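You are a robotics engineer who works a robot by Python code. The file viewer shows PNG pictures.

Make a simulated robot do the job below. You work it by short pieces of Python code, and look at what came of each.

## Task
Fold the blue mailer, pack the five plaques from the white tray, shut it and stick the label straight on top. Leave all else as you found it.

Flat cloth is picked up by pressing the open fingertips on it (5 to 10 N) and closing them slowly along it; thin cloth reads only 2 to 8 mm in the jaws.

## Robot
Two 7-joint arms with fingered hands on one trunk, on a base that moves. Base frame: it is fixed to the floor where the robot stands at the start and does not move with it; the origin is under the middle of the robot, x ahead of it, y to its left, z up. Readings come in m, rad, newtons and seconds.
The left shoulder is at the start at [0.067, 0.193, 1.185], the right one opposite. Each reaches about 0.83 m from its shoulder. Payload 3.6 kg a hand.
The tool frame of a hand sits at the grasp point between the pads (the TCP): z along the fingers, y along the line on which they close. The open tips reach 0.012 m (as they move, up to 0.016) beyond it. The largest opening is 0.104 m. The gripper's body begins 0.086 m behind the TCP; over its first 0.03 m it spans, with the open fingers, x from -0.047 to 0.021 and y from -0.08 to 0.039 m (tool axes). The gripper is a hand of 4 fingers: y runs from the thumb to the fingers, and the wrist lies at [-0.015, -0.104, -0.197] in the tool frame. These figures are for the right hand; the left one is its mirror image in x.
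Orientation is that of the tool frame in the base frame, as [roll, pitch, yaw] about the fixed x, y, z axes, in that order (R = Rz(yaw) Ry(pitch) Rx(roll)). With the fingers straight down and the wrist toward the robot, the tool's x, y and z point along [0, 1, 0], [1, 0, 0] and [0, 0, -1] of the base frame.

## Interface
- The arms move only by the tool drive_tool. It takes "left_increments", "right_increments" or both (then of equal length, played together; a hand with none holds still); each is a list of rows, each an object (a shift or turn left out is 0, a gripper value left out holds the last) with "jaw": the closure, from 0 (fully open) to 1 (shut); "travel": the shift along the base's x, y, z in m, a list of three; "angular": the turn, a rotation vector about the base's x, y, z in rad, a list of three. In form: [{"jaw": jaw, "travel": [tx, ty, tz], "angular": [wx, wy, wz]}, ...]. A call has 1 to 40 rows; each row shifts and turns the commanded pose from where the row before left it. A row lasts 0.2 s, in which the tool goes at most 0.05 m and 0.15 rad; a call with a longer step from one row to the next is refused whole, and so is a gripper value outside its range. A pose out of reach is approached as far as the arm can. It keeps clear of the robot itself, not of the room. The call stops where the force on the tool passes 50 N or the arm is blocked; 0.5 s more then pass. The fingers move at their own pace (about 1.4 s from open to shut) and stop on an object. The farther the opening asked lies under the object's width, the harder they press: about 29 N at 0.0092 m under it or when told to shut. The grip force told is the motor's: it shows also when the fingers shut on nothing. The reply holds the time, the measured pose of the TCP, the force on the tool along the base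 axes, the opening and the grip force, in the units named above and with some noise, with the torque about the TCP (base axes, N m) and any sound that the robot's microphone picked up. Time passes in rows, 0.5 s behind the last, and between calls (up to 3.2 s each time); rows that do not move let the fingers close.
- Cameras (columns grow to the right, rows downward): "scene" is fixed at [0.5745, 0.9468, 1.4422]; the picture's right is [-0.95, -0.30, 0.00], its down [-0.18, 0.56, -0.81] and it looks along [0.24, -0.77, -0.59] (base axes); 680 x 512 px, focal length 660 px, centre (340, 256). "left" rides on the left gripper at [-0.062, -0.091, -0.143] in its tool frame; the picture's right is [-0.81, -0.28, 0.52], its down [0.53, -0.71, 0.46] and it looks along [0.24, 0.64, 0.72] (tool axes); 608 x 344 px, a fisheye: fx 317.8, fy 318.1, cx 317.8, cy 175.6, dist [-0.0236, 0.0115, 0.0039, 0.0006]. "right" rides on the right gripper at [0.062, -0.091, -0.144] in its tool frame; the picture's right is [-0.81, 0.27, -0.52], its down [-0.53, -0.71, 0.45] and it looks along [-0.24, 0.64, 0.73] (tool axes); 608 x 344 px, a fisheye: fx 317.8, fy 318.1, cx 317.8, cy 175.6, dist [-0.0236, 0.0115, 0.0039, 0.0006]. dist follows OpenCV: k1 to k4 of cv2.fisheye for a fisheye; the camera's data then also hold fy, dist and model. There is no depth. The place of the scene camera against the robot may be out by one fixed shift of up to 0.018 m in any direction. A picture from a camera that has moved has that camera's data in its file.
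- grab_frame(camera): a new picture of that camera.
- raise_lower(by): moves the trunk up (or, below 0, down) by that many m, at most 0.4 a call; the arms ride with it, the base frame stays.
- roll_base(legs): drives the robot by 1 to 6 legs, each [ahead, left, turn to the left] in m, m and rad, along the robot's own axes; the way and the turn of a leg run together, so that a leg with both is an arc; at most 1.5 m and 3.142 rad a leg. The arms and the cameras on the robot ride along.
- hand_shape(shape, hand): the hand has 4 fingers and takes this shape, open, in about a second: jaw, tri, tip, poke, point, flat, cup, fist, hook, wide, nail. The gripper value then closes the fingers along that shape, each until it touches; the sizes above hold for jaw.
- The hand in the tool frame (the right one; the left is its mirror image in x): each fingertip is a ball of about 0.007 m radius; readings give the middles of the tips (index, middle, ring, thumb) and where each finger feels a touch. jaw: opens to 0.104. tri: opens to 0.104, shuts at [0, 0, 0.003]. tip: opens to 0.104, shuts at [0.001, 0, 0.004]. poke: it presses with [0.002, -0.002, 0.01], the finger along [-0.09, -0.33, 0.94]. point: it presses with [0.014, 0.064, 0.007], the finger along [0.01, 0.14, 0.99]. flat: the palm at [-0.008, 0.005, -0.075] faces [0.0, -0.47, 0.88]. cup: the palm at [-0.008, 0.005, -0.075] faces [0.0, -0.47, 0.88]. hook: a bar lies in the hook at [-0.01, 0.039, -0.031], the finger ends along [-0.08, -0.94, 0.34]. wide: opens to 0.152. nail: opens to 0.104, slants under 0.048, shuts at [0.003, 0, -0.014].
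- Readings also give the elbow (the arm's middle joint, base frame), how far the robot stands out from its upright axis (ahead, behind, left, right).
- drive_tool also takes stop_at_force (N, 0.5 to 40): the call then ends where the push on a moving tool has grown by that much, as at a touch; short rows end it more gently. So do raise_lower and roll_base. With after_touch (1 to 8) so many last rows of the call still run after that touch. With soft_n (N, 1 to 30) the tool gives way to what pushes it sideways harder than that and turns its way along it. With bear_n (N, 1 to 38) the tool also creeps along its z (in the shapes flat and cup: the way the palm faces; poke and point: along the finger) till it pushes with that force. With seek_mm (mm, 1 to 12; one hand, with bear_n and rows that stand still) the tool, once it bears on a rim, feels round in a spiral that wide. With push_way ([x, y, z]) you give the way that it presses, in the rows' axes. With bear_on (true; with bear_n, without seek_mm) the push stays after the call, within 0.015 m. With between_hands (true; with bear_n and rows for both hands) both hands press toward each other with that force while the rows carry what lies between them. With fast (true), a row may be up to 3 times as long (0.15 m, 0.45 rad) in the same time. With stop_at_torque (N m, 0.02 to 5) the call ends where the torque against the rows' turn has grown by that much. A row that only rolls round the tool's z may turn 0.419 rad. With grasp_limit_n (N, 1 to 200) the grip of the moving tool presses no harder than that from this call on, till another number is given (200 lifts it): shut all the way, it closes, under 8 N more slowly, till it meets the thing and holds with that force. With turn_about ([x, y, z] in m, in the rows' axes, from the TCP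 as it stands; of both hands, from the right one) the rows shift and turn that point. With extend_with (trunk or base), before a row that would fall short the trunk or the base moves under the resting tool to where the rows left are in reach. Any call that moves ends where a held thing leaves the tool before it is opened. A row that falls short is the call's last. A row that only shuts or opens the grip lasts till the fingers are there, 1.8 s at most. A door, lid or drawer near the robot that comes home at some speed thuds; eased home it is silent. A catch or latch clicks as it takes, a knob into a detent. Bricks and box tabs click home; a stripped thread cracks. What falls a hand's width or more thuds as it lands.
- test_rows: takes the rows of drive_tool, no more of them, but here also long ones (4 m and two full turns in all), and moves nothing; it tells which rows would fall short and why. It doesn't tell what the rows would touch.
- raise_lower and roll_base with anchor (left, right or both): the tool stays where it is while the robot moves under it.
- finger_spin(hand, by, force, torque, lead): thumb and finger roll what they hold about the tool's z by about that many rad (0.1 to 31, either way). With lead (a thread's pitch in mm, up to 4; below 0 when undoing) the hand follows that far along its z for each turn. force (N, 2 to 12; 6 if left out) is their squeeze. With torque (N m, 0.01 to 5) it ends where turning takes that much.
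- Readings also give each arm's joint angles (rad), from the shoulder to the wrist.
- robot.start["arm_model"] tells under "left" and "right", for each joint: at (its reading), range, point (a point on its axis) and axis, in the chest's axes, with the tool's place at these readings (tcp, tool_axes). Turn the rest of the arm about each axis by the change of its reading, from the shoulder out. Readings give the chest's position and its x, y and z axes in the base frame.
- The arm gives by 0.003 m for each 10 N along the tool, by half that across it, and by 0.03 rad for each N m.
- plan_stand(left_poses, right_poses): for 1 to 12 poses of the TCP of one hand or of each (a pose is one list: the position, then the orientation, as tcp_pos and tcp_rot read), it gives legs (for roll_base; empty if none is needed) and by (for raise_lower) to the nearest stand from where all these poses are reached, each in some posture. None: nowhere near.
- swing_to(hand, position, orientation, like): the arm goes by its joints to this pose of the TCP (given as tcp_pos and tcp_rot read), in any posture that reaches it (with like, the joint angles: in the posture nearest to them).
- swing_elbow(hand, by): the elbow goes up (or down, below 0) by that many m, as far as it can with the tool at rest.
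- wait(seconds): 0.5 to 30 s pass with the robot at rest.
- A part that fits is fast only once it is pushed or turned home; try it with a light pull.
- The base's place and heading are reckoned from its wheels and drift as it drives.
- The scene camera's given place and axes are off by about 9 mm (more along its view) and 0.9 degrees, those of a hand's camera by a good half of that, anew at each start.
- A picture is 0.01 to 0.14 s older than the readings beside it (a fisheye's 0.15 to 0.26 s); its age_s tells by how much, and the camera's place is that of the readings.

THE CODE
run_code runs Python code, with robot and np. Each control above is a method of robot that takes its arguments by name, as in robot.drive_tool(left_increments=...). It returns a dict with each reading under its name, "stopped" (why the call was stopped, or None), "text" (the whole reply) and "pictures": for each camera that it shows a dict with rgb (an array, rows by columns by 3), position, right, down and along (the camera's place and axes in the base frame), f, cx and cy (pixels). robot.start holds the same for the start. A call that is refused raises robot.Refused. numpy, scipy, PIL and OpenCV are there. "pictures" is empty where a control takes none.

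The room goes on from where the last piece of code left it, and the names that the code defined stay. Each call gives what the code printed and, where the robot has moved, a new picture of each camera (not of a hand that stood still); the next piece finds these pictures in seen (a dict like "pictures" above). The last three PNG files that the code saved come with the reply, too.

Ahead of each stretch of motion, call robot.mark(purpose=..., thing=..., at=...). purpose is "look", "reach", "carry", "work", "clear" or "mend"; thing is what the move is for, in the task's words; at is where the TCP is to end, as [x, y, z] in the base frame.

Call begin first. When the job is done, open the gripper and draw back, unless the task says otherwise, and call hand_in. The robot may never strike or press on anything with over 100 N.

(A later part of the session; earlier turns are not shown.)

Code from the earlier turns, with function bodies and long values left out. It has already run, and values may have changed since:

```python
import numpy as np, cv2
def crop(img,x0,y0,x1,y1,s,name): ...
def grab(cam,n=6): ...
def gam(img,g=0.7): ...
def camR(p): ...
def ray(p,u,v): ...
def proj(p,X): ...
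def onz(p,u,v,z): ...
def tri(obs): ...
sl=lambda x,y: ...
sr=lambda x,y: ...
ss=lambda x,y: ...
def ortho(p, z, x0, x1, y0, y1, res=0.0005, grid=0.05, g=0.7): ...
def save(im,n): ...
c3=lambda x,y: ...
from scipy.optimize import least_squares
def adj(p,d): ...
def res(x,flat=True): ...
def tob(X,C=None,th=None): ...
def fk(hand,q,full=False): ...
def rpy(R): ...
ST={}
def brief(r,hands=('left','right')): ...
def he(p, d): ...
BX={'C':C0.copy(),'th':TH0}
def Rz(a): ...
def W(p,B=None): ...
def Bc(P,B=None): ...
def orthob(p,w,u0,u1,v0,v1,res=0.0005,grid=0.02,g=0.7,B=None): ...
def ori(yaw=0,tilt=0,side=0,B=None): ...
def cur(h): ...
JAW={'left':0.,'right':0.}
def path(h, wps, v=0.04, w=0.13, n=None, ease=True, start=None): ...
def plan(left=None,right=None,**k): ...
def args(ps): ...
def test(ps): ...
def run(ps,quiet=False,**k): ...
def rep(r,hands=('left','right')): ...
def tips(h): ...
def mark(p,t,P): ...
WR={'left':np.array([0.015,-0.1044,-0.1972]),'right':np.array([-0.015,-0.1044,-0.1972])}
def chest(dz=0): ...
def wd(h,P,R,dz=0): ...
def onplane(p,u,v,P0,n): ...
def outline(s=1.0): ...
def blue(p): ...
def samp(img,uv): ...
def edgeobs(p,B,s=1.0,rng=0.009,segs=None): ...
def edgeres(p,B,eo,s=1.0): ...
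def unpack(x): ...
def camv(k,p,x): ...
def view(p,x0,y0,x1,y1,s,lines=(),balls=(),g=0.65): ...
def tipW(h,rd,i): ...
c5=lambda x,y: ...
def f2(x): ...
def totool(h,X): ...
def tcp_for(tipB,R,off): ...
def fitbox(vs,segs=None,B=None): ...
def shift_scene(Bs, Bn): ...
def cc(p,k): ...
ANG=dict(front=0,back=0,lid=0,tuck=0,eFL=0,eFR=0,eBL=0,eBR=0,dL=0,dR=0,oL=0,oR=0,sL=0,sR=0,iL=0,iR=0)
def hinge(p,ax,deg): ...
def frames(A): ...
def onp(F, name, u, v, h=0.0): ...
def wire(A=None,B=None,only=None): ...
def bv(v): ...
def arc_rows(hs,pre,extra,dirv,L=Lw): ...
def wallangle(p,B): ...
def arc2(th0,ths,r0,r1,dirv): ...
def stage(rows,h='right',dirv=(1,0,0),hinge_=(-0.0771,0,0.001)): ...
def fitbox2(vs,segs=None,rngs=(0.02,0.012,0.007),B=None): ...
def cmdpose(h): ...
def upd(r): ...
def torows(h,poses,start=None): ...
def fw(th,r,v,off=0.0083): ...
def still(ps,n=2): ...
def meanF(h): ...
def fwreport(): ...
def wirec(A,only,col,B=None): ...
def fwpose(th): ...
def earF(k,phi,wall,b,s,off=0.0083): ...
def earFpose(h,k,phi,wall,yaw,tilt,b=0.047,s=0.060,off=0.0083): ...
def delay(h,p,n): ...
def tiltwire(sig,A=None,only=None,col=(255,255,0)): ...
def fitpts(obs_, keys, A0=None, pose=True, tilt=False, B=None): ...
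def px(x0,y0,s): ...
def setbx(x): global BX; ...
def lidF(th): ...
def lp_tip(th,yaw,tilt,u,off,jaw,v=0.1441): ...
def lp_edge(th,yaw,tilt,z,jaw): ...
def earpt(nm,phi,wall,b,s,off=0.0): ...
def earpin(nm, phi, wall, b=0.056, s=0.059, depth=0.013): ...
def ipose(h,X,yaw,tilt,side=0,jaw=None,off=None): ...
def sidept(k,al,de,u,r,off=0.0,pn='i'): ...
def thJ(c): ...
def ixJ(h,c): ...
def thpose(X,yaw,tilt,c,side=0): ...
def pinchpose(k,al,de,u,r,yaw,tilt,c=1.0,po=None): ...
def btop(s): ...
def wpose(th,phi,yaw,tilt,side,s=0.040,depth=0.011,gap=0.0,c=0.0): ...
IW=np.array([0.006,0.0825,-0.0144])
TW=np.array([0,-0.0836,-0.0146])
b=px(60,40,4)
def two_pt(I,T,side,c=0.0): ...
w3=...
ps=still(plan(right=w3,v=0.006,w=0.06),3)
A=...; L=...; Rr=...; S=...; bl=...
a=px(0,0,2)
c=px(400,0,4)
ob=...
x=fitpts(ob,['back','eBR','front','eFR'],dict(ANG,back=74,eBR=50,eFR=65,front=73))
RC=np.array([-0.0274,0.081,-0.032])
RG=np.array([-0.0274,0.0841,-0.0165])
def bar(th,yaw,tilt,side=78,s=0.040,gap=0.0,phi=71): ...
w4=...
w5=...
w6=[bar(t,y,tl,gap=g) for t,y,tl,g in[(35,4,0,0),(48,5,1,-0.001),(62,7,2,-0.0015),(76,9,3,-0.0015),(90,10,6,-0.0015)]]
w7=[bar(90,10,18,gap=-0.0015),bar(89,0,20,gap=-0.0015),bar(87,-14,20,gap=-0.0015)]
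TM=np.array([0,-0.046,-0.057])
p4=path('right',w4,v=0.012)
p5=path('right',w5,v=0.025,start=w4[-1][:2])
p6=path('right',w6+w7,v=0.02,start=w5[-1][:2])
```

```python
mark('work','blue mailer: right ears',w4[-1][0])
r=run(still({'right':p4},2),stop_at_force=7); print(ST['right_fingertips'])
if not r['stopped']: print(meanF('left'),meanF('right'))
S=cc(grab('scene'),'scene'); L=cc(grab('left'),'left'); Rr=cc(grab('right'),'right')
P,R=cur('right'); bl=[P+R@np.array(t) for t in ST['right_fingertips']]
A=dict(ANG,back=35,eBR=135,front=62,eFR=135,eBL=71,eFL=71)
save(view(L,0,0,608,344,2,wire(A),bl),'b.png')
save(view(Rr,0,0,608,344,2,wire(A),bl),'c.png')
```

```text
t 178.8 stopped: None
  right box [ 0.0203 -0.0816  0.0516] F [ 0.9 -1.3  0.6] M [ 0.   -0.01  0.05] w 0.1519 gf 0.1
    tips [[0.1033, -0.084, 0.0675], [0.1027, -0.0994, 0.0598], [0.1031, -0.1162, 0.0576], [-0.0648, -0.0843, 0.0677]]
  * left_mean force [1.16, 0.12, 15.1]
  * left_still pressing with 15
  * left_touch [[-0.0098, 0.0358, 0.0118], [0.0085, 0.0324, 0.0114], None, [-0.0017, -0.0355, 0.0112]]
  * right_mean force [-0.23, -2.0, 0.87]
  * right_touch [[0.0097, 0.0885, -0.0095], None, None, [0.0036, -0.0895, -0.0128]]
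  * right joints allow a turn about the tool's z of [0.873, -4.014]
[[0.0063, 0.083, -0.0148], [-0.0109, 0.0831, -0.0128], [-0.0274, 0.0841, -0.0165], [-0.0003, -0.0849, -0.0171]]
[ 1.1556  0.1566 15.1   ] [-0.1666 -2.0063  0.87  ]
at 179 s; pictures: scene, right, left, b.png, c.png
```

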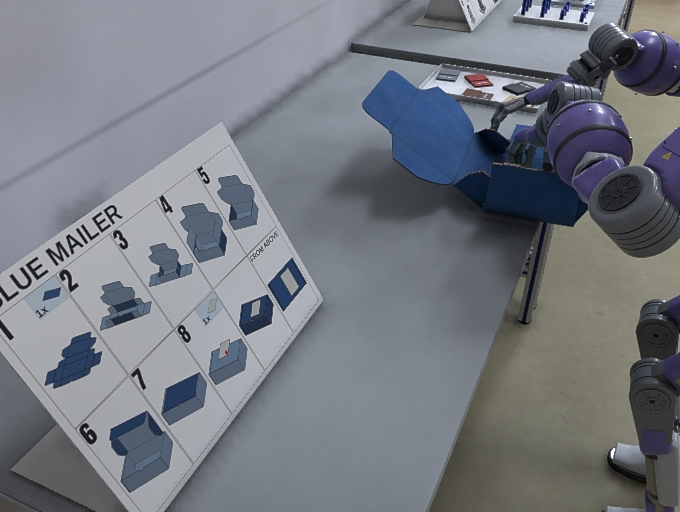

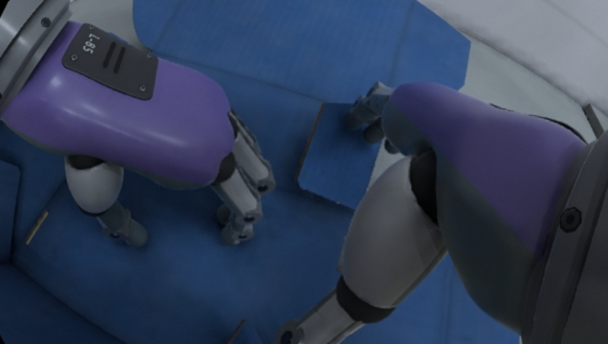

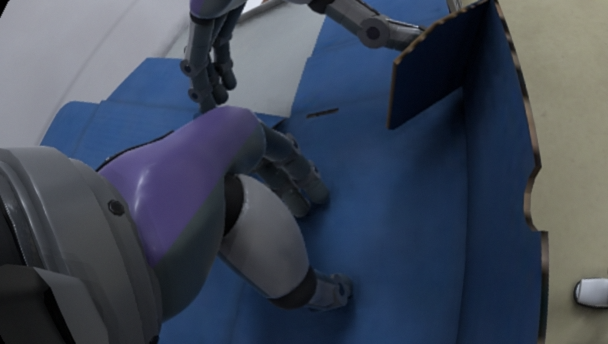

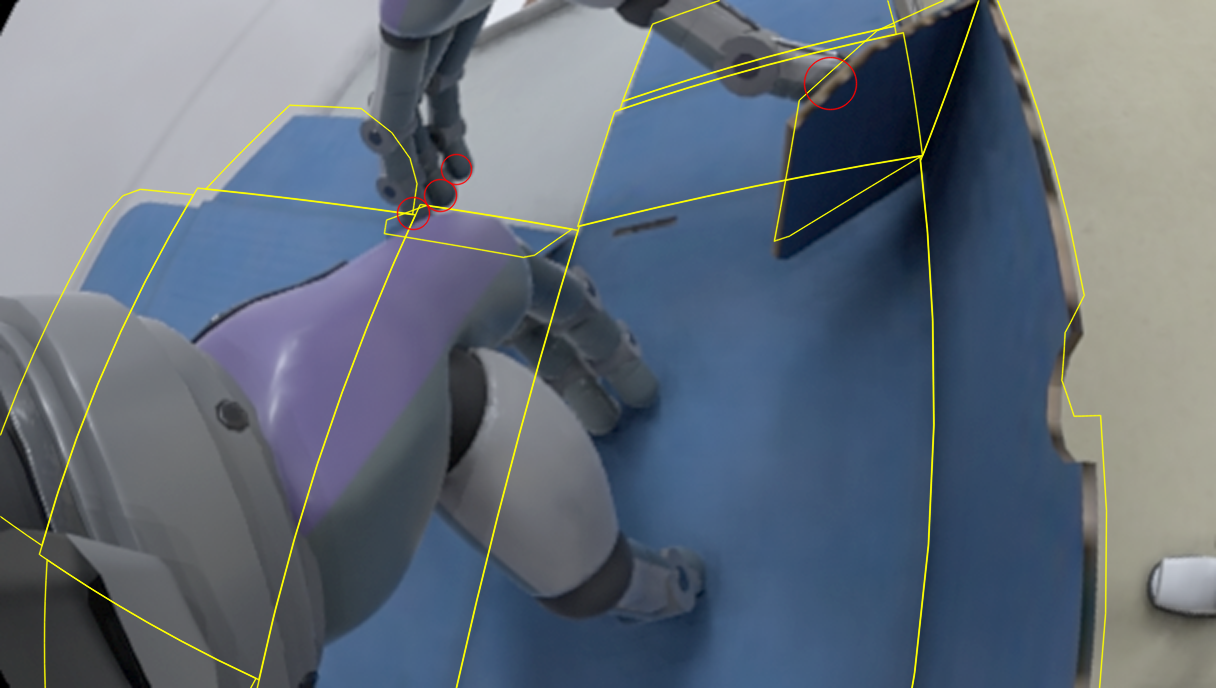

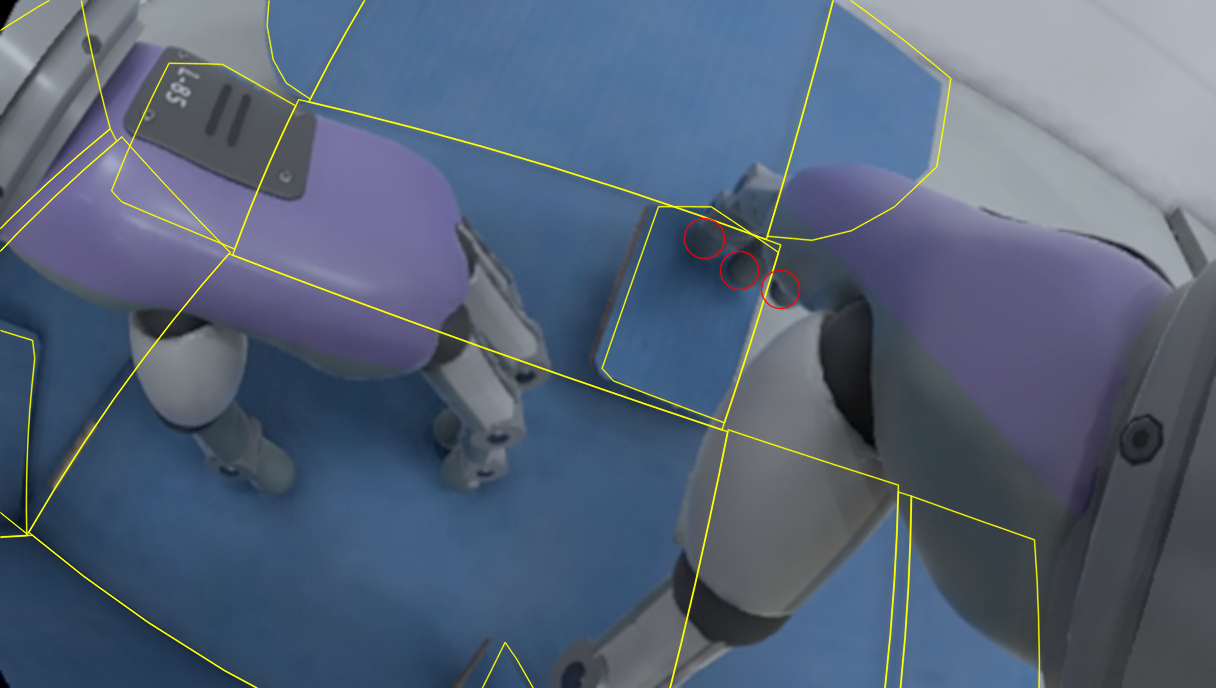

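```python
mark('reach','blue mailer: right back ear',w5[2][0])
w5=[two_pt((0.098,-0.120,0.074),(-0.068,-0.123,0.074),24),two_pt((0.108,-0.144,0.110),(-0.058,-0.148,0.108),42),bar(33,4,0,74,gap=0.022)]
r=run(plan(right=w5,v=0.025)); print(ST['right_fingertips'])
S=cc(grab('scene'),'scene'); L=cc(grab('left'),'left'); Rr=cc(grab('right'),'right')
P,R=cur('right'); bl=[P+R@np.array(t) for t in ST['right_fingertips']]
ANG.update(back=33,eBR=71,front=62,eFR=71,eBL=71,eFL=71)
save(view(S,360,30,680,310,4,wire(),bl),'a.png')
save(view(L,0,0,608,344,2,wire(),bl),'b.png')
save(view(Rr,0,0,608,344,2,wire(),bl),'c.png')
```

```text
t 182.0 stopped: None
  right box [ 0.0617 -0.0976  0.1071] F [-0.2  0.2 -0.3] M [-0.02 -0.   -0.02] w 0.1518 gf 0.0
    tips [[0.1446, -0.1039, 0.1164], [0.1456, -0.1072, 0.0998], [0.1471, -0.1153, 0.085], [-0.0207, -0.1176, 0.1115]]
  * left_still pressing with 15
  * left_touch [[-0.0099, 0.0374, 0.0119], [0.0084, 0.0318, 0.0112], None, [-0.0018, -0.0358, 0.0117]]
  * right joints allow a turn about the tool's z of [3.142, -1.745]
[[0.006, 0.0822, -0.0143], [-0.0109, 0.0831, -0.0128], [-0.0274, 0.0841, -0.0165], [-0.0003, -0.0836, -0.0149]]
at 182 s; pictures: scene, right, a.png, b.png, c.png
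```

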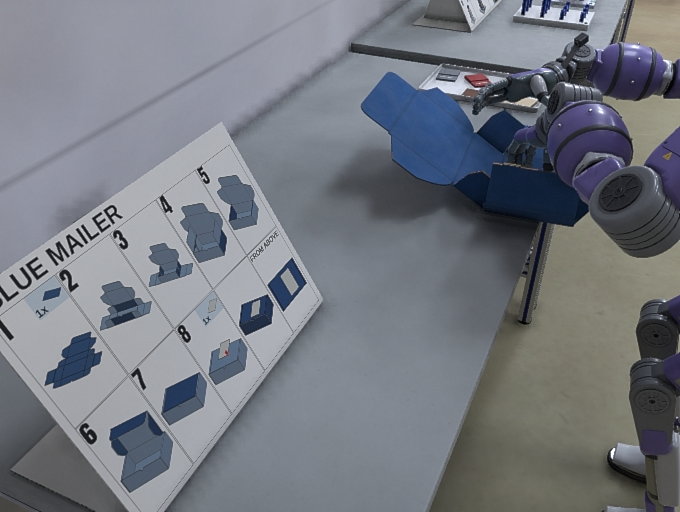

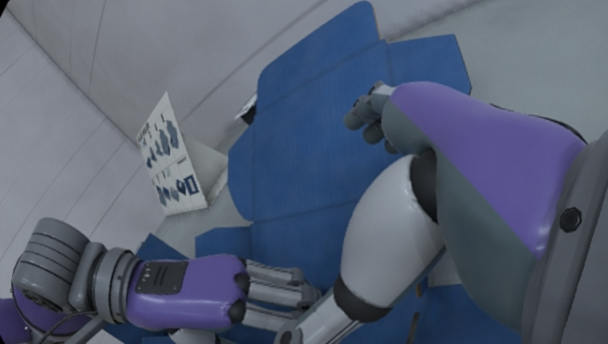

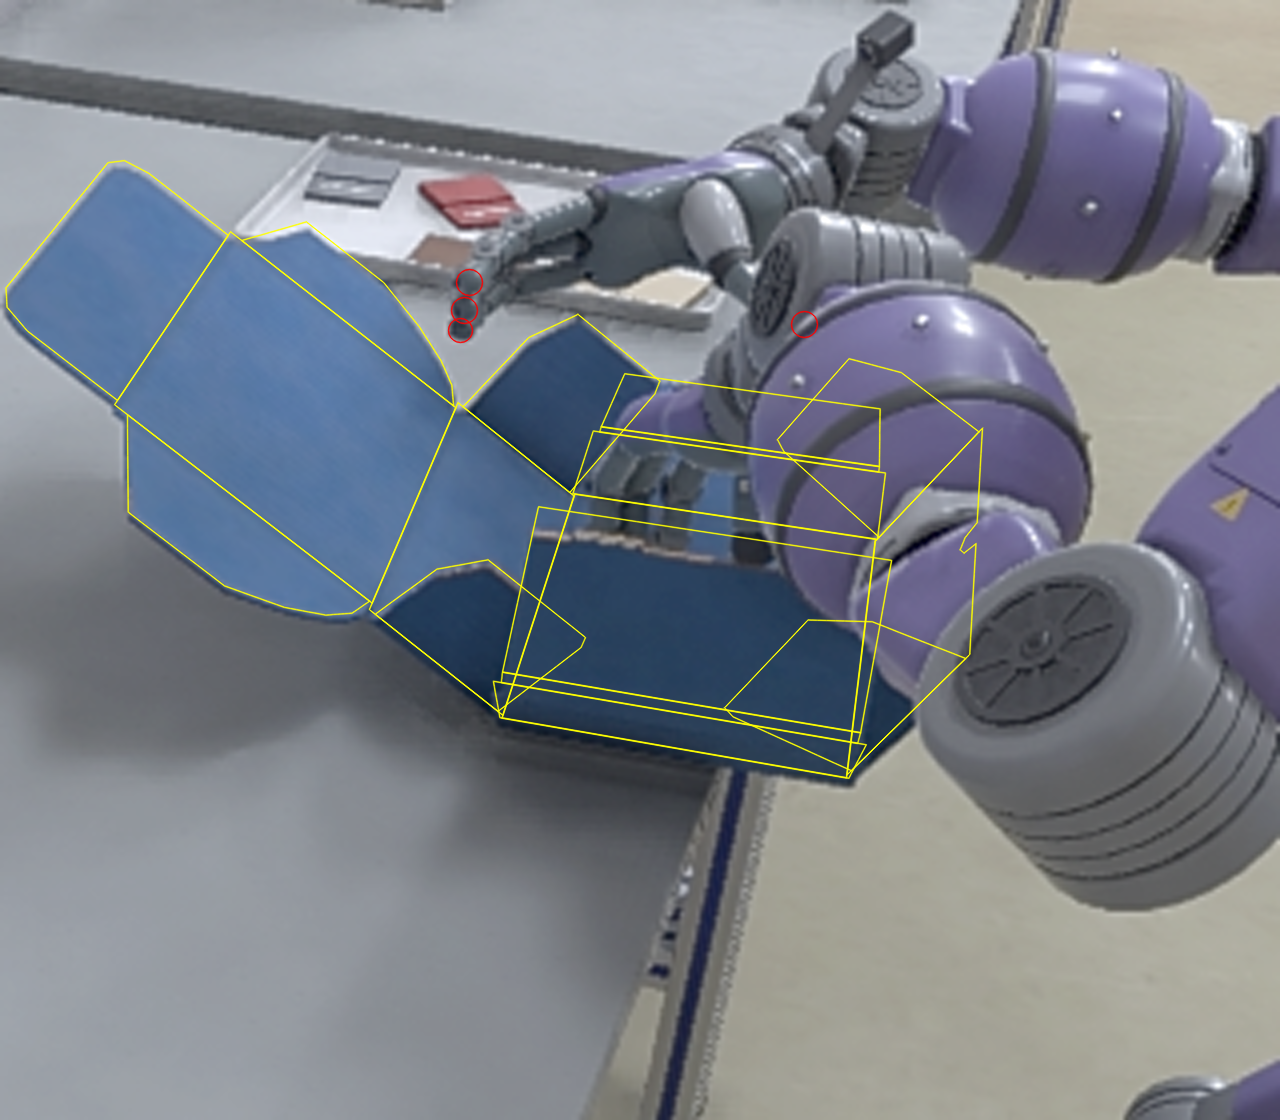

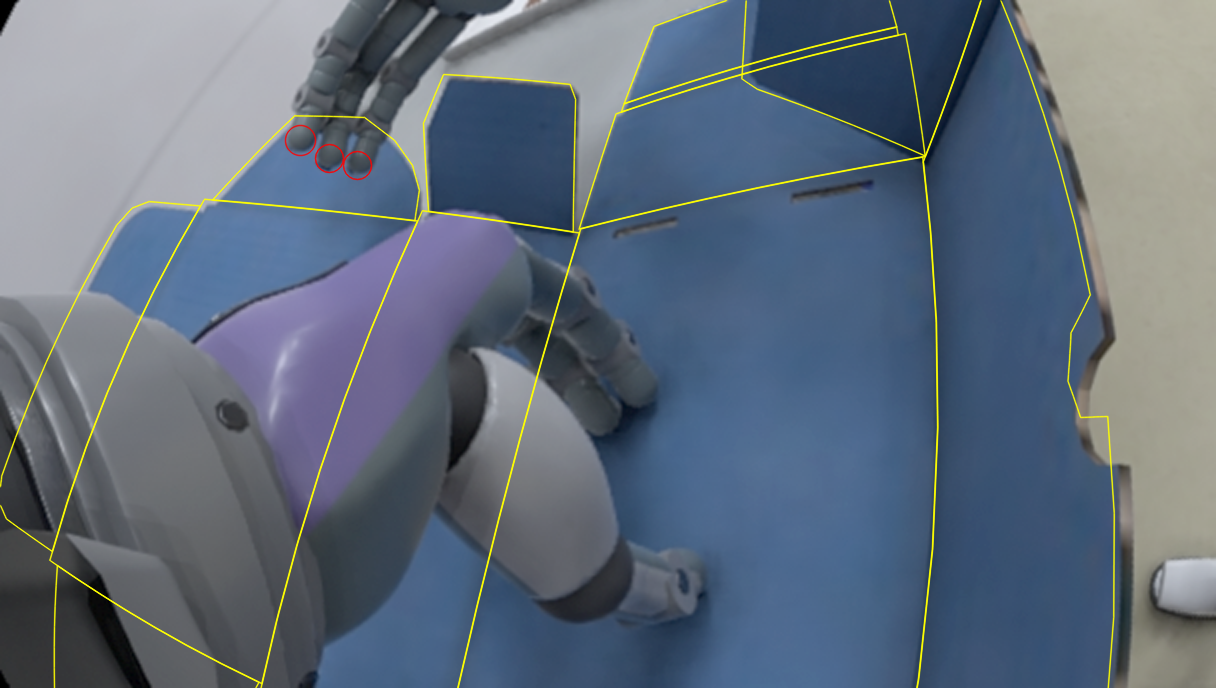

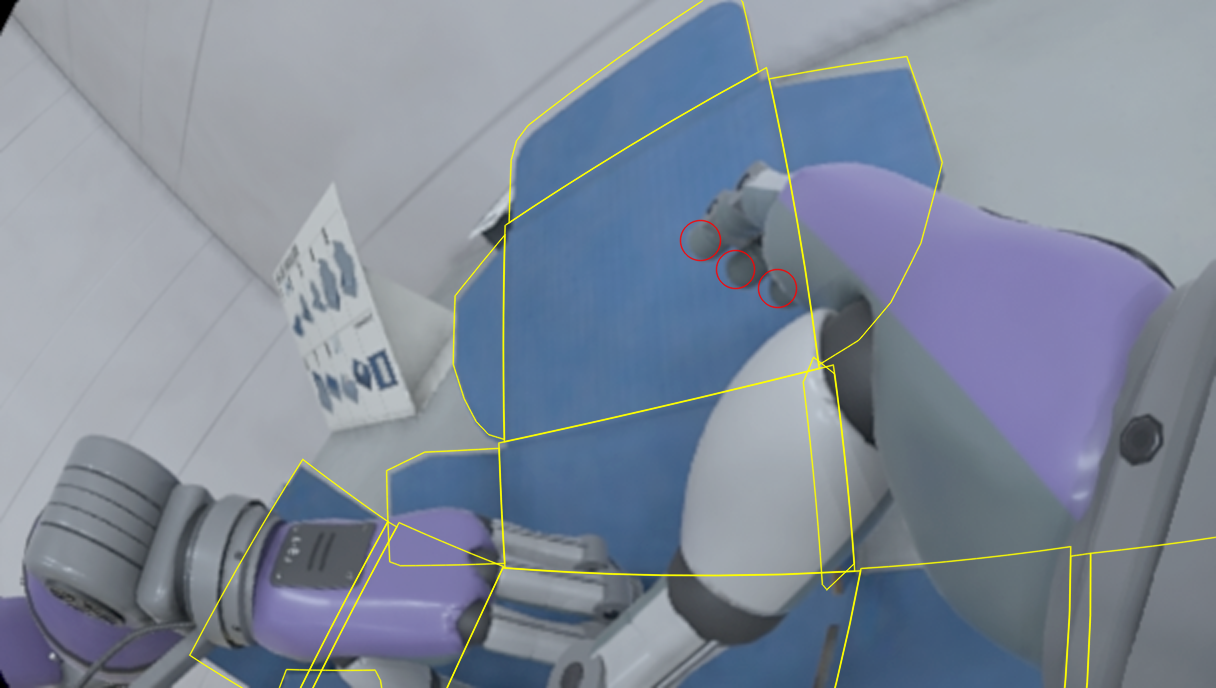

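```python
a=px(0,0,2);c=px(360,30,4)
ob=[(L,'base',(0.041,-0.114),a(646,227)),(L,'base',(-0.041,-0.114),a(832,191)),(L,'front',(-0.157,0.011),a(1122,466)),(L,'front',(-0.157,-0.011),a(1108,342)),(L,'eBR',(0.1395,-0.1905),a(448,77)),(L,'eBR',(0.0835,-0.1905),a(571,88)),(L,'eFR',(-0.081,-0.184),a(757,82)),(L,'front',(-0.079,-0.1175),a(925,163)),
(Rr,'dR',(0.278,-0.18),a(909,68)),(Rr,'iL',(0.0715,0.283),a(301,468)),
(S,'base',(0.0775,0.12),c(499,723)),(S,'base',(-0.0775,0.12),c(849,786)),(S,'dR',(0.278,-0.18),c(304,228)),(S,'dL',(0.278,0.18),c(126,515)),(S,'eBR',(0.1395,-0.1905),c(577,316)),(S,'iL',(0.0715,0.283),c(532,534)),(S,'oL',(0.0785,0.2005),c(492,694))]
ks=['back','eBR','front','eFR','oL','iL']
x=fitpts(ob,ks,ANG); setbx(x); ANG.update(dict(zip(ks,x[4:])))
ph=ANG['eBR']; tb=ANG['back']
w6=[bar(t,y,tl,gap=g,phi=ph) for t,y,tl,g in[(tb,4,0,0.006),(tb+2,4,0,-0.0005),(48,5,0,-0.0015),(62,7,1,-0.002),(76,10,2,-0.002),(90,12,4,-0.002)]]
for P,R,j in w6: print('ring',Bc(P+R@RG),'thumb',Bc(P+R@TW),'mcp',Bc(P+R@TM))
print([earpt('eFR',ANG['eFR'],ANG['front'],b_,s_).round(4).tolist() for b_,s_ in[(0.062,0.073),(0.074,0.0485),(0.077,0.0)]])
```

```text
du dv [0.0006 0.0055] yaw -0.76 tilt 0.00 {'back': 31.9, 'eBR': 65.7, 'front': 59.5, 'eFR': 68.2, 'oL': 37.8, 'iL': 25.1} res [-1.0, 2.5, -0.1, 2.9, 0.9, -1.7, 1.0, -3.4, -0.8, -0.1, -0.0, -1.1, 3.6, 3.0, 1.8, 4.3, -1.5, -1.7, 0.5, -3.3, -0.8, -0.3, -2.1, -0.4, 0.1, 0.3, -2.6, 1.1, -0.6, 0.2, -2.3, -0.0, -2.5, 1.1]
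{'C': array([ 0.5421, -0.2423]), 'th': np.float64(-0.04484151791950301)} -2.5692297237477746
ring [ 0.1348 -0.1179  0.0749] thumb [-0.0331 -0.1221  0.1013] mcp [ 0.0073 -0.1608  0.1101]
ring [ 0.1267 -0.1179  0.0732] thumb [-0.0412 -0.1221  0.0996] mcp [-0.0008 -0.1608  0.1084]
ring [ 0.1058 -0.1179  0.0817] thumb [-0.0619 -0.125   0.1081] mcp [-0.0208 -0.163   0.117 ]
ring [ 0.084  -0.1178  0.0854] thumb [-0.0838 -0.1308  0.1089] mcp [-0.0416 -0.1674  0.1183]
ring [ 0.0618 -0.1178  0.0842] thumb [-0.1055 -0.1396  0.1047] mcp [-0.0616 -0.174   0.1148]
ring [ 0.0409 -0.1177  0.0779] thumb [-0.1261 -0.1455  0.0925] mcp [-0.0814 -0.1784  0.104 ]
[[-0.0503, -0.1438, 0.0882], [-0.0759, -0.1348, 0.087], [-0.116, -0.1169, 0.0668]]
at 182 s; pictures: none, as the robot has not moved
```

```python
mark('work','blue mailer: back wall',w6[-1][0])
r=run(still(plan(right=w6,v=0.008),2),stop_at_force=8); print(ST['right_fingertips'])
if not r['stopped']: print(meanF('left'),meanF('right'))
S=cc(grab('scene'),'scene'); L=cc(grab('left'),'left'); Rr=cc(grab('right'),'right')
P,R=cur('right'); bl=[P+R@np.array(t) for t in ST['right_fingertips']]
A=dict(ANG,back=89,eBL=86)
save(view(S,400,0,680,280,4,wire(A),bl),'a.png')
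save(view(L,0,0,608,344,2,wire(A),bl),'b.png')
save(view(Rr,0,0,608,344,2,wire(A),bl),'c.png')
```

```text
t 187.5 stopped: None
  right box [-0.0472 -0.1157  0.0963] F [ 0.9 -0.9  2.6] M [-0.01 -0.23  0.02] w 0.1518 gf 0.1
    tips [[0.0348, -0.1111, 0.1118], [0.0375, -0.1126, 0.0951], [0.0412, -0.1191, 0.0798], [-0.1258, -0.1476, 0.0924]]
  * left_mean force [0.94, -0.51, 14.42]
  * left_still pressing with 15
  * left_touch [[-0.0104, 0.0372, 0.0116], [0.0087, 0.0324, 0.011], None, [-0.0022, -0.035, 0.0109]]
  * right_mean force [0.96, 0.03, 3.43]
  * right_touch [None, None, [-0.0334, 0.0796, -0.0308], None]
  * right joints allow a turn about the tool's z of [3.665, -2.443]
[[0.006, 0.0822, -0.0143], [-0.0109, 0.0831, -0.0128], [-0.0274, 0.0841, -0.0165], [-0.0003, -0.0836, -0.0149]]
[ 0.9619 -0.4674 14.42  ] [0.9577 0.073  3.43  ]
at 188 s; pictures: scene, right, a.png, b.png, c.png
```

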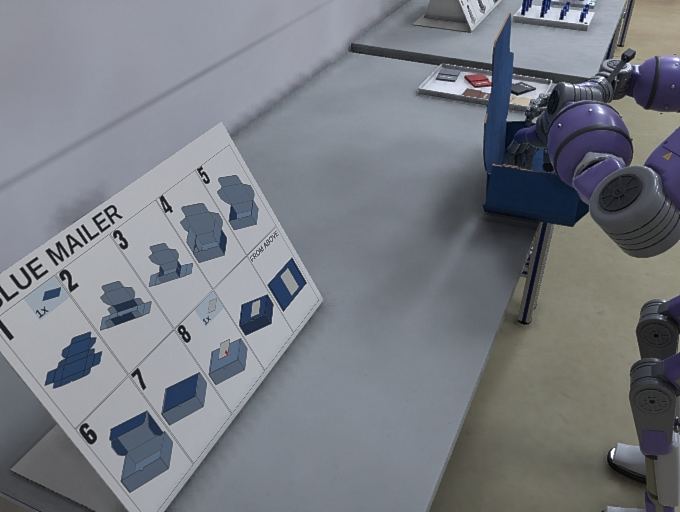

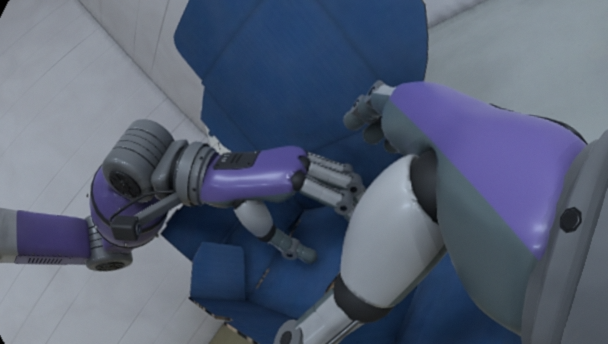

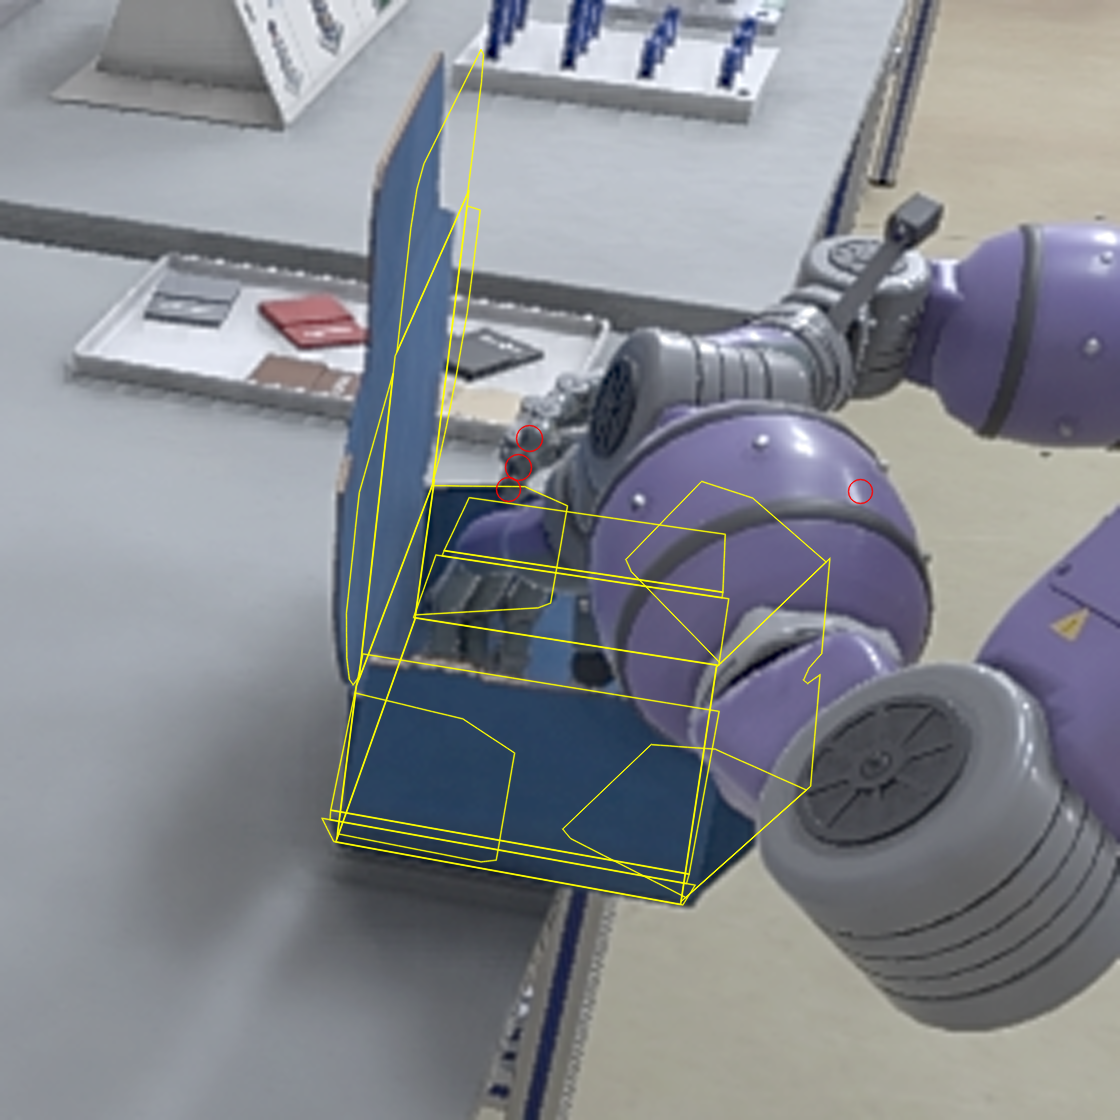

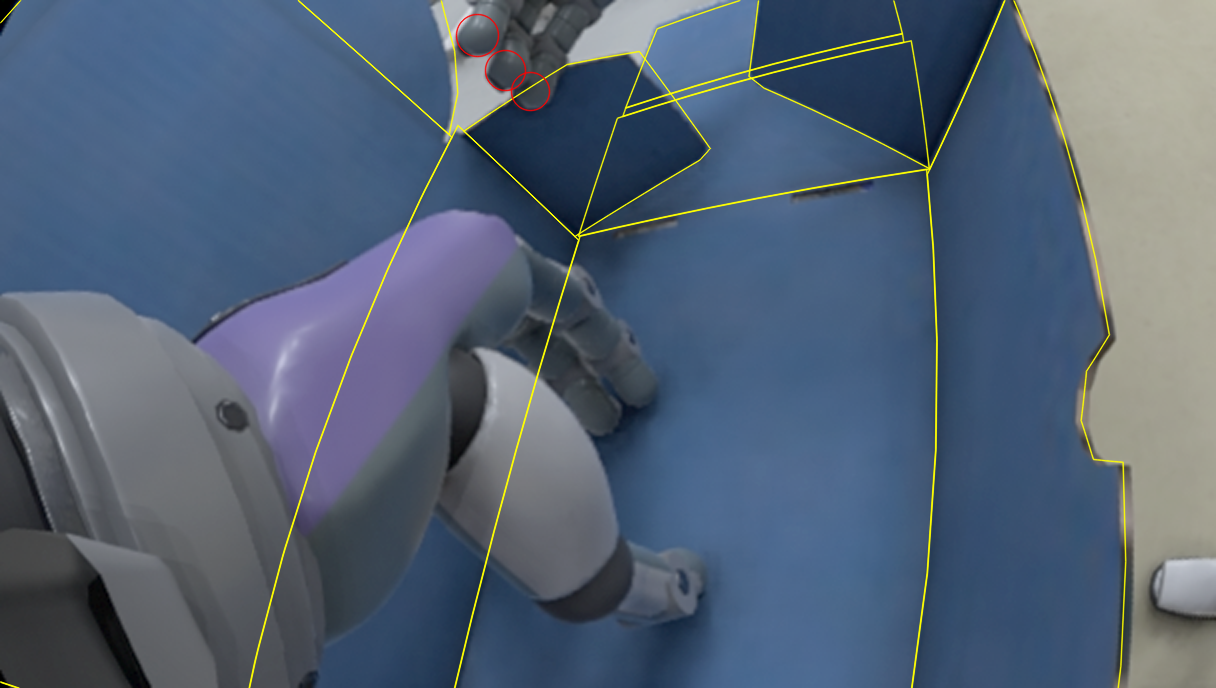

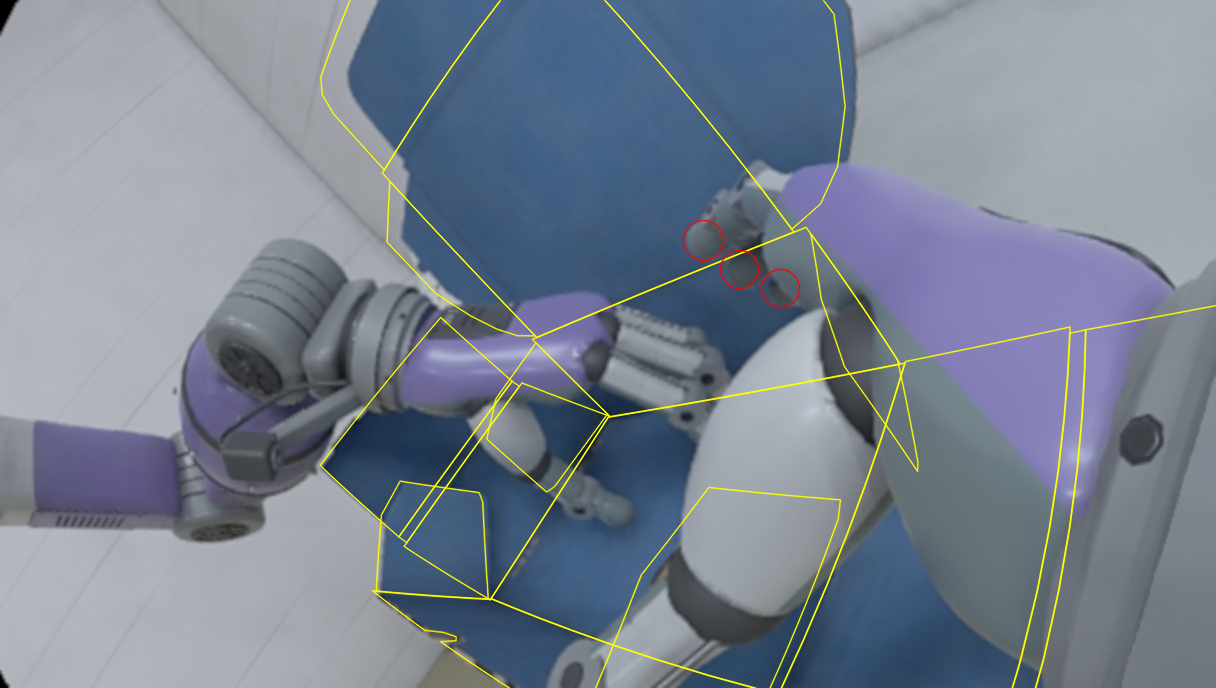

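```python
P,R=cur('right'); Cb=Bc(P+R@RC); print(Cb)
Pc=w6[-1][0]; Cb0=Bc(Pc+w6[-1][1]@RC); print(Cb0)
def barp(C,yaw,tilt,side=78):
    R=ori(yaw,tilt,side); return (tcp_for(np.array(C),R,RC),R,0.0)
THX=np.array([[0,-0.0836,-0.0149],[0,-0.070,-0.031],[0,-0.046,-0.057],[0,-0.028,-0.085]])
def front_angle(P,R):
    pts=np.concatenate([np.linspace(a,b,20) for a,b in zip(THX[:-1],THX[1:])]); rad=np.r_[np.full(20,0.007),np.full(20,0.008),np.full(20,0.012)]
    X=Bc(P+pts@R.T)
    for th in np.arange(100,55,-0.5):
        e=np.array([onp(frames(dict(ANG,front=th)),'front',-0.0775-b,-0.1175,-0.0008) for b in np.linspace(0.01,0.079,25)])
        d=np.linalg.norm(X[:,None]-e[None],axis=2).min(1)-rad
        if d.min()<0: return th,int(d.argmin())
    return None
C1=Cb+[-0.0025,0,-0.0012]
for y in(0,-4,-7,-9,-11,-13): print(y,front_angle(*barp(C1,y,21)[:2]),Bc(barp(C1,y,21)[0]+barp(C1,y,21)[1]@TW))
```

```text
[ 0.0411 -0.1346  0.0828]
[ 0.0408 -0.1332  0.0809]
0 (np.float64(56.0), 11) [-0.1234 -0.1119  0.0443]
-4 (np.float64(66.5), 23) [-0.1214 -0.1007  0.0443]
-7 (np.float64(72.5), 28) [-0.1194 -0.0923  0.0443]
-9 (np.float64(76.0), 31) [-0.1179 -0.0868  0.0443]
-11 (np.float64(80.5), 40) [-0.1161 -0.0814  0.0443]
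-13 (np.float64(85.5), 40) [-0.1141 -0.076   0.0443]
at 188 s; pictures: none, as the robot has not moved
```

```python
P,R=cmdpose('right'); Cc=Bc(P+R@RC)
w7=[barp(Cc+[-0.001,0,-0.0003],12,13),barp(Cc+[-0.002,0,-0.0006],9,20),barp(Cc+[-0.0025,0,-0.0008],0,21),barp(Cc+[-0.0025,0,-0.0008],-12.5,21)]
ps=still(plan(right=w7,v=0.012,w=0.085),3); t=test(ps)
if 'every row' in t:
    mark('work','blue mailer: hold front and back walls upright',w7[-1][0])
    r=run(ps,stop_at_force=7); print(ST['right_fingertips'])
    if not r['stopped']: print(meanF('left'),meanF('right'))
    S=cc(grab('scene'),'scene'); L=cc(grab('left'),'left'); Rr=cc(grab('right'),'right')
    P,R=cur('right'); bl=[P+R@np.array(t) for t in ST['right_fingertips']]
    A=dict(ANG,back=87,eBL=86,front=86,eFL=86)
    save(view(S,400,0,680,280,4,wire(A),bl),'a.png')
    save(view(L,0,0,608,344,2,wire(A),bl),'b.png')
    save(view(Rr,0,0,608,344,2,wire(A),bl),'c.png')
```

```text
{'right': 12} every row is in reach
right fingertips at the last pose, as now bent (base frame): [[0.571, -0.351, 0.889], [0.577, -0.355, 0.874], [0.581, -0.363, 0.86], [0.422, -0.312, 0.826]]
t 189.9 stopped: stopped in row 7 (right hand): the force on the tool changed by as much as was asked; the commanded pose now lies on the row's line, as far along as the tool got
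  right box [-0.046  -0.0993  0.072 ] F [-0.1  0.3  3.5] M [-0.13 -0.26  0.03] w 0.1518 gf 0.0
    tips [[0.0276, -0.1119, 0.1097], [0.0345, -0.114, 0.0943], [0.0394, -0.1212, 0.0799], [-0.1238, -0.1141, 0.0449]]
  * left_still pressing with 15
  * left_touch [[-0.0098, 0.0362, 0.0111], [0.0089, 0.0312, 0.0115], None, [-0.0006, -0.037, 0.0102]]
  * right_touch [None, None, [-0.0329, 0.0807, -0.0291], None]
  * right joints allow a turn about the tool's z of [3.84, -2.618]
  * stopped in row 7 (right hand) the force on the tool changed by as much as was asked; the commanded pose now lies on the row's line, as far along as the tool got
[[0.006, 0.0822, -0.0143], [-0.0109, 0.0831, -0.0128], [-0.0272, 0.0825, -0.0168], [-0.0005, -0.0824, -0.015]]
at 190 s; pictures: scene, right, a.png, b.png, c.png
```

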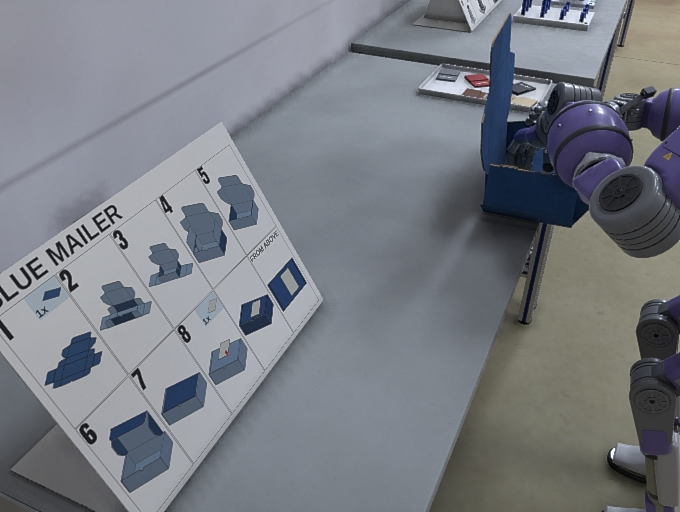

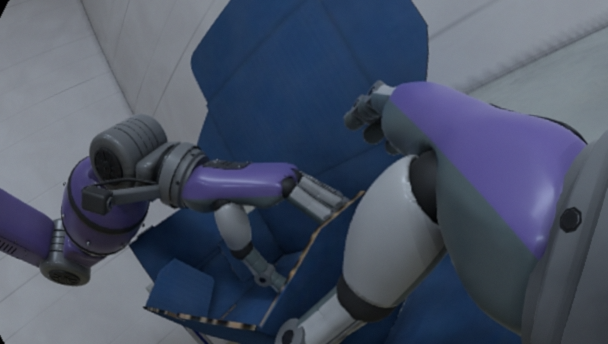

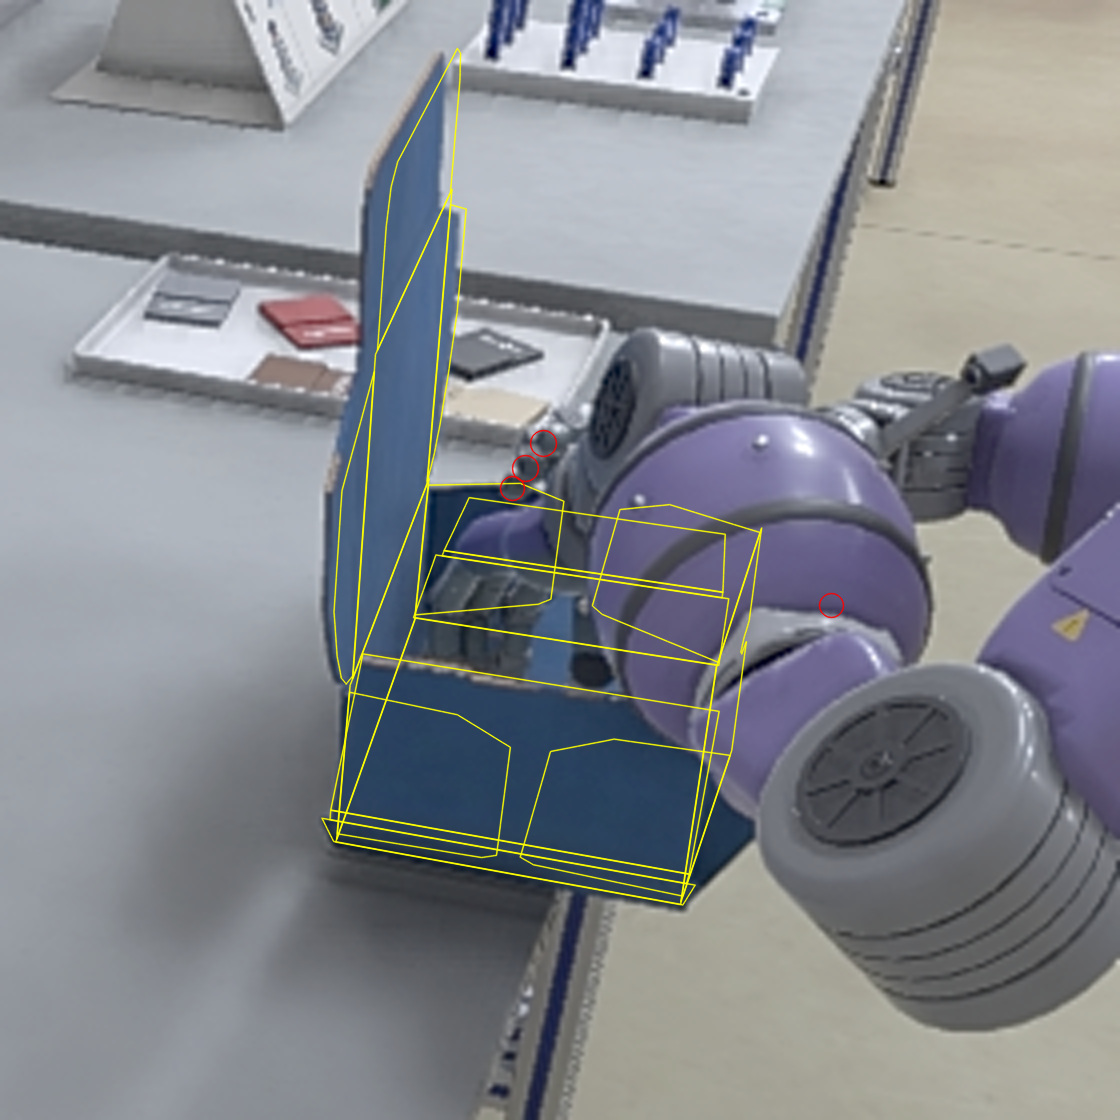

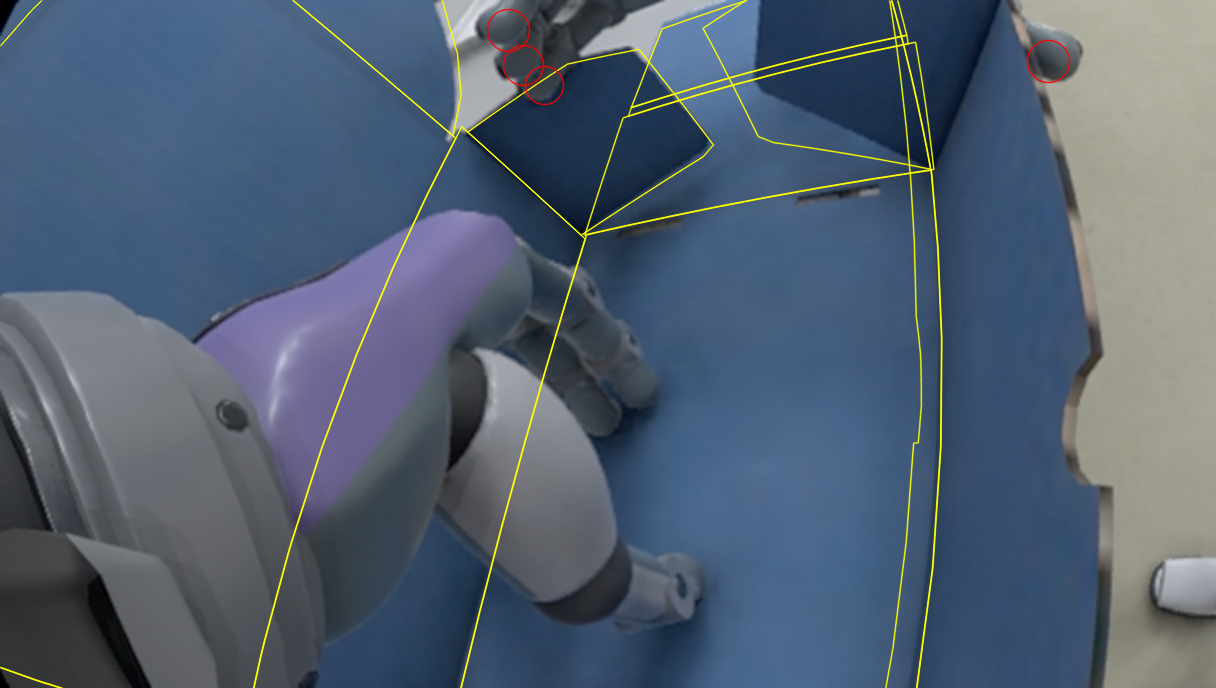

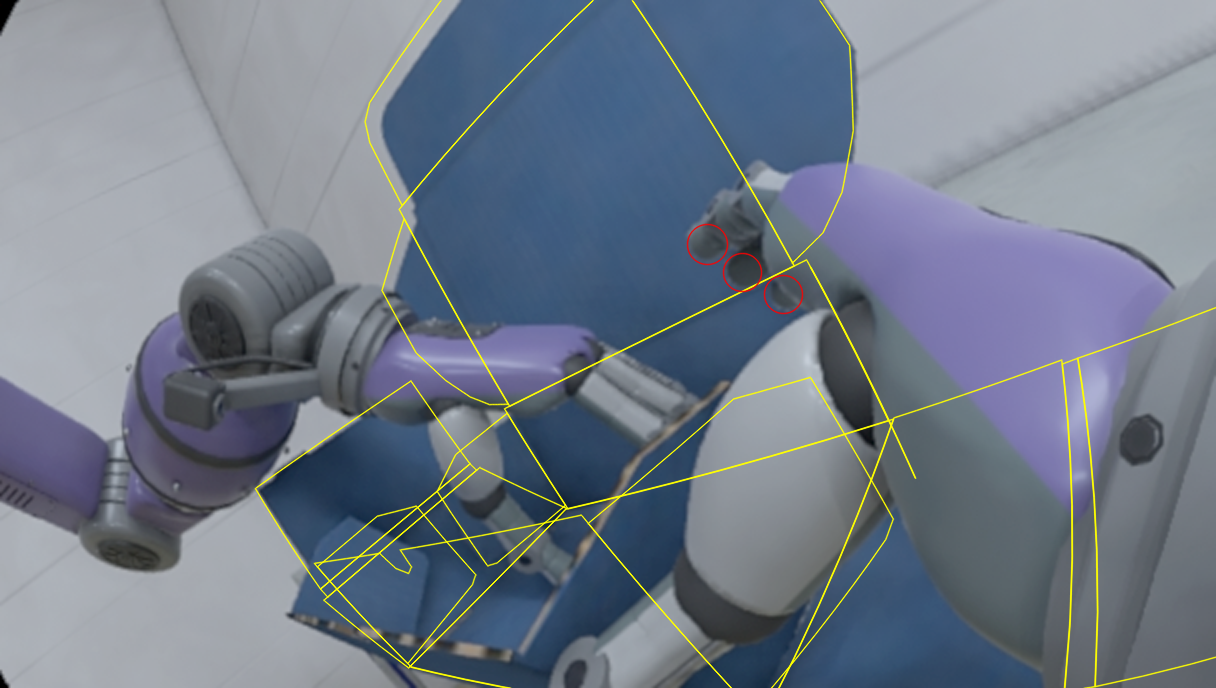

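```python
P,R=cmdpose('right'); JAW['right']=0.0
d=np.array(bv([0.006,-0.004,0.002]))
pr=[(P+d*k/4,R,0.03*k) for k in range(1,5)]
mark('work','blue mailer: hold front and back walls upright',P+d)
r=run(still({'right':pr},3),grasp_limit_n=3); print(ST['right_fingertips'])
if not r['stopped']: print(meanF('left'),meanF('right'))
S=cc(grab('scene'),'scene'); L=cc(grab('left'),'left'); Rr=cc(grab('right'),'right')
P,R=cur('right'); bl=[P+R@np.array(t) for t in ST['right_fingertips']]
A=dict(ANG,back=87,eBL=86,front=72,eFL=76)
save(view(L,0,0,608,344,2,wire(A),bl),'b.png')
save(view(Rr,0,0,608,344,2,wire(A),bl),'c.png')
```

```text
t 192.0 stopped: None
  right box [-0.0421 -0.1025  0.0731] F [0.5 0.5 3.2] M [-0.08 -0.29 -0.02] w 0.1449 gf 2.9
    tips [[0.0277, -0.1132, 0.1086], [0.0349, -0.1151, 0.0934], [0.036, -0.1194, 0.0798], [-0.1156, -0.111, 0.0472]]
  * left_mean force [1.3, 1.7, 14.53]
  * left_still pressing with 15
  * left_touch [[-0.0095, 0.0358, 0.011], [0.0091, 0.0316, 0.0109], None, [-0.0007, -0.0373, 0.0107]]
  * right_mean force [-0.45, -0.69, 3.1]
  * right_touch [None, None, [-0.0326, 0.0746, -0.0256], [0.0009, -0.0643, -0.0153]]
  * right joints allow a turn about the tool's z of [3.84, -2.618]
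[[0.006, 0.078, -0.0112], [-0.0108, 0.0794, -0.0096], [-0.0245, 0.0756, -0.0111], [0.0001, -0.0777, -0.0097]]
[ 1.2225  1.7566 14.53  ] [-0.4186 -0.7095  3.1   ]
at 192 s; pictures: scene, right, b.png, c.png
```

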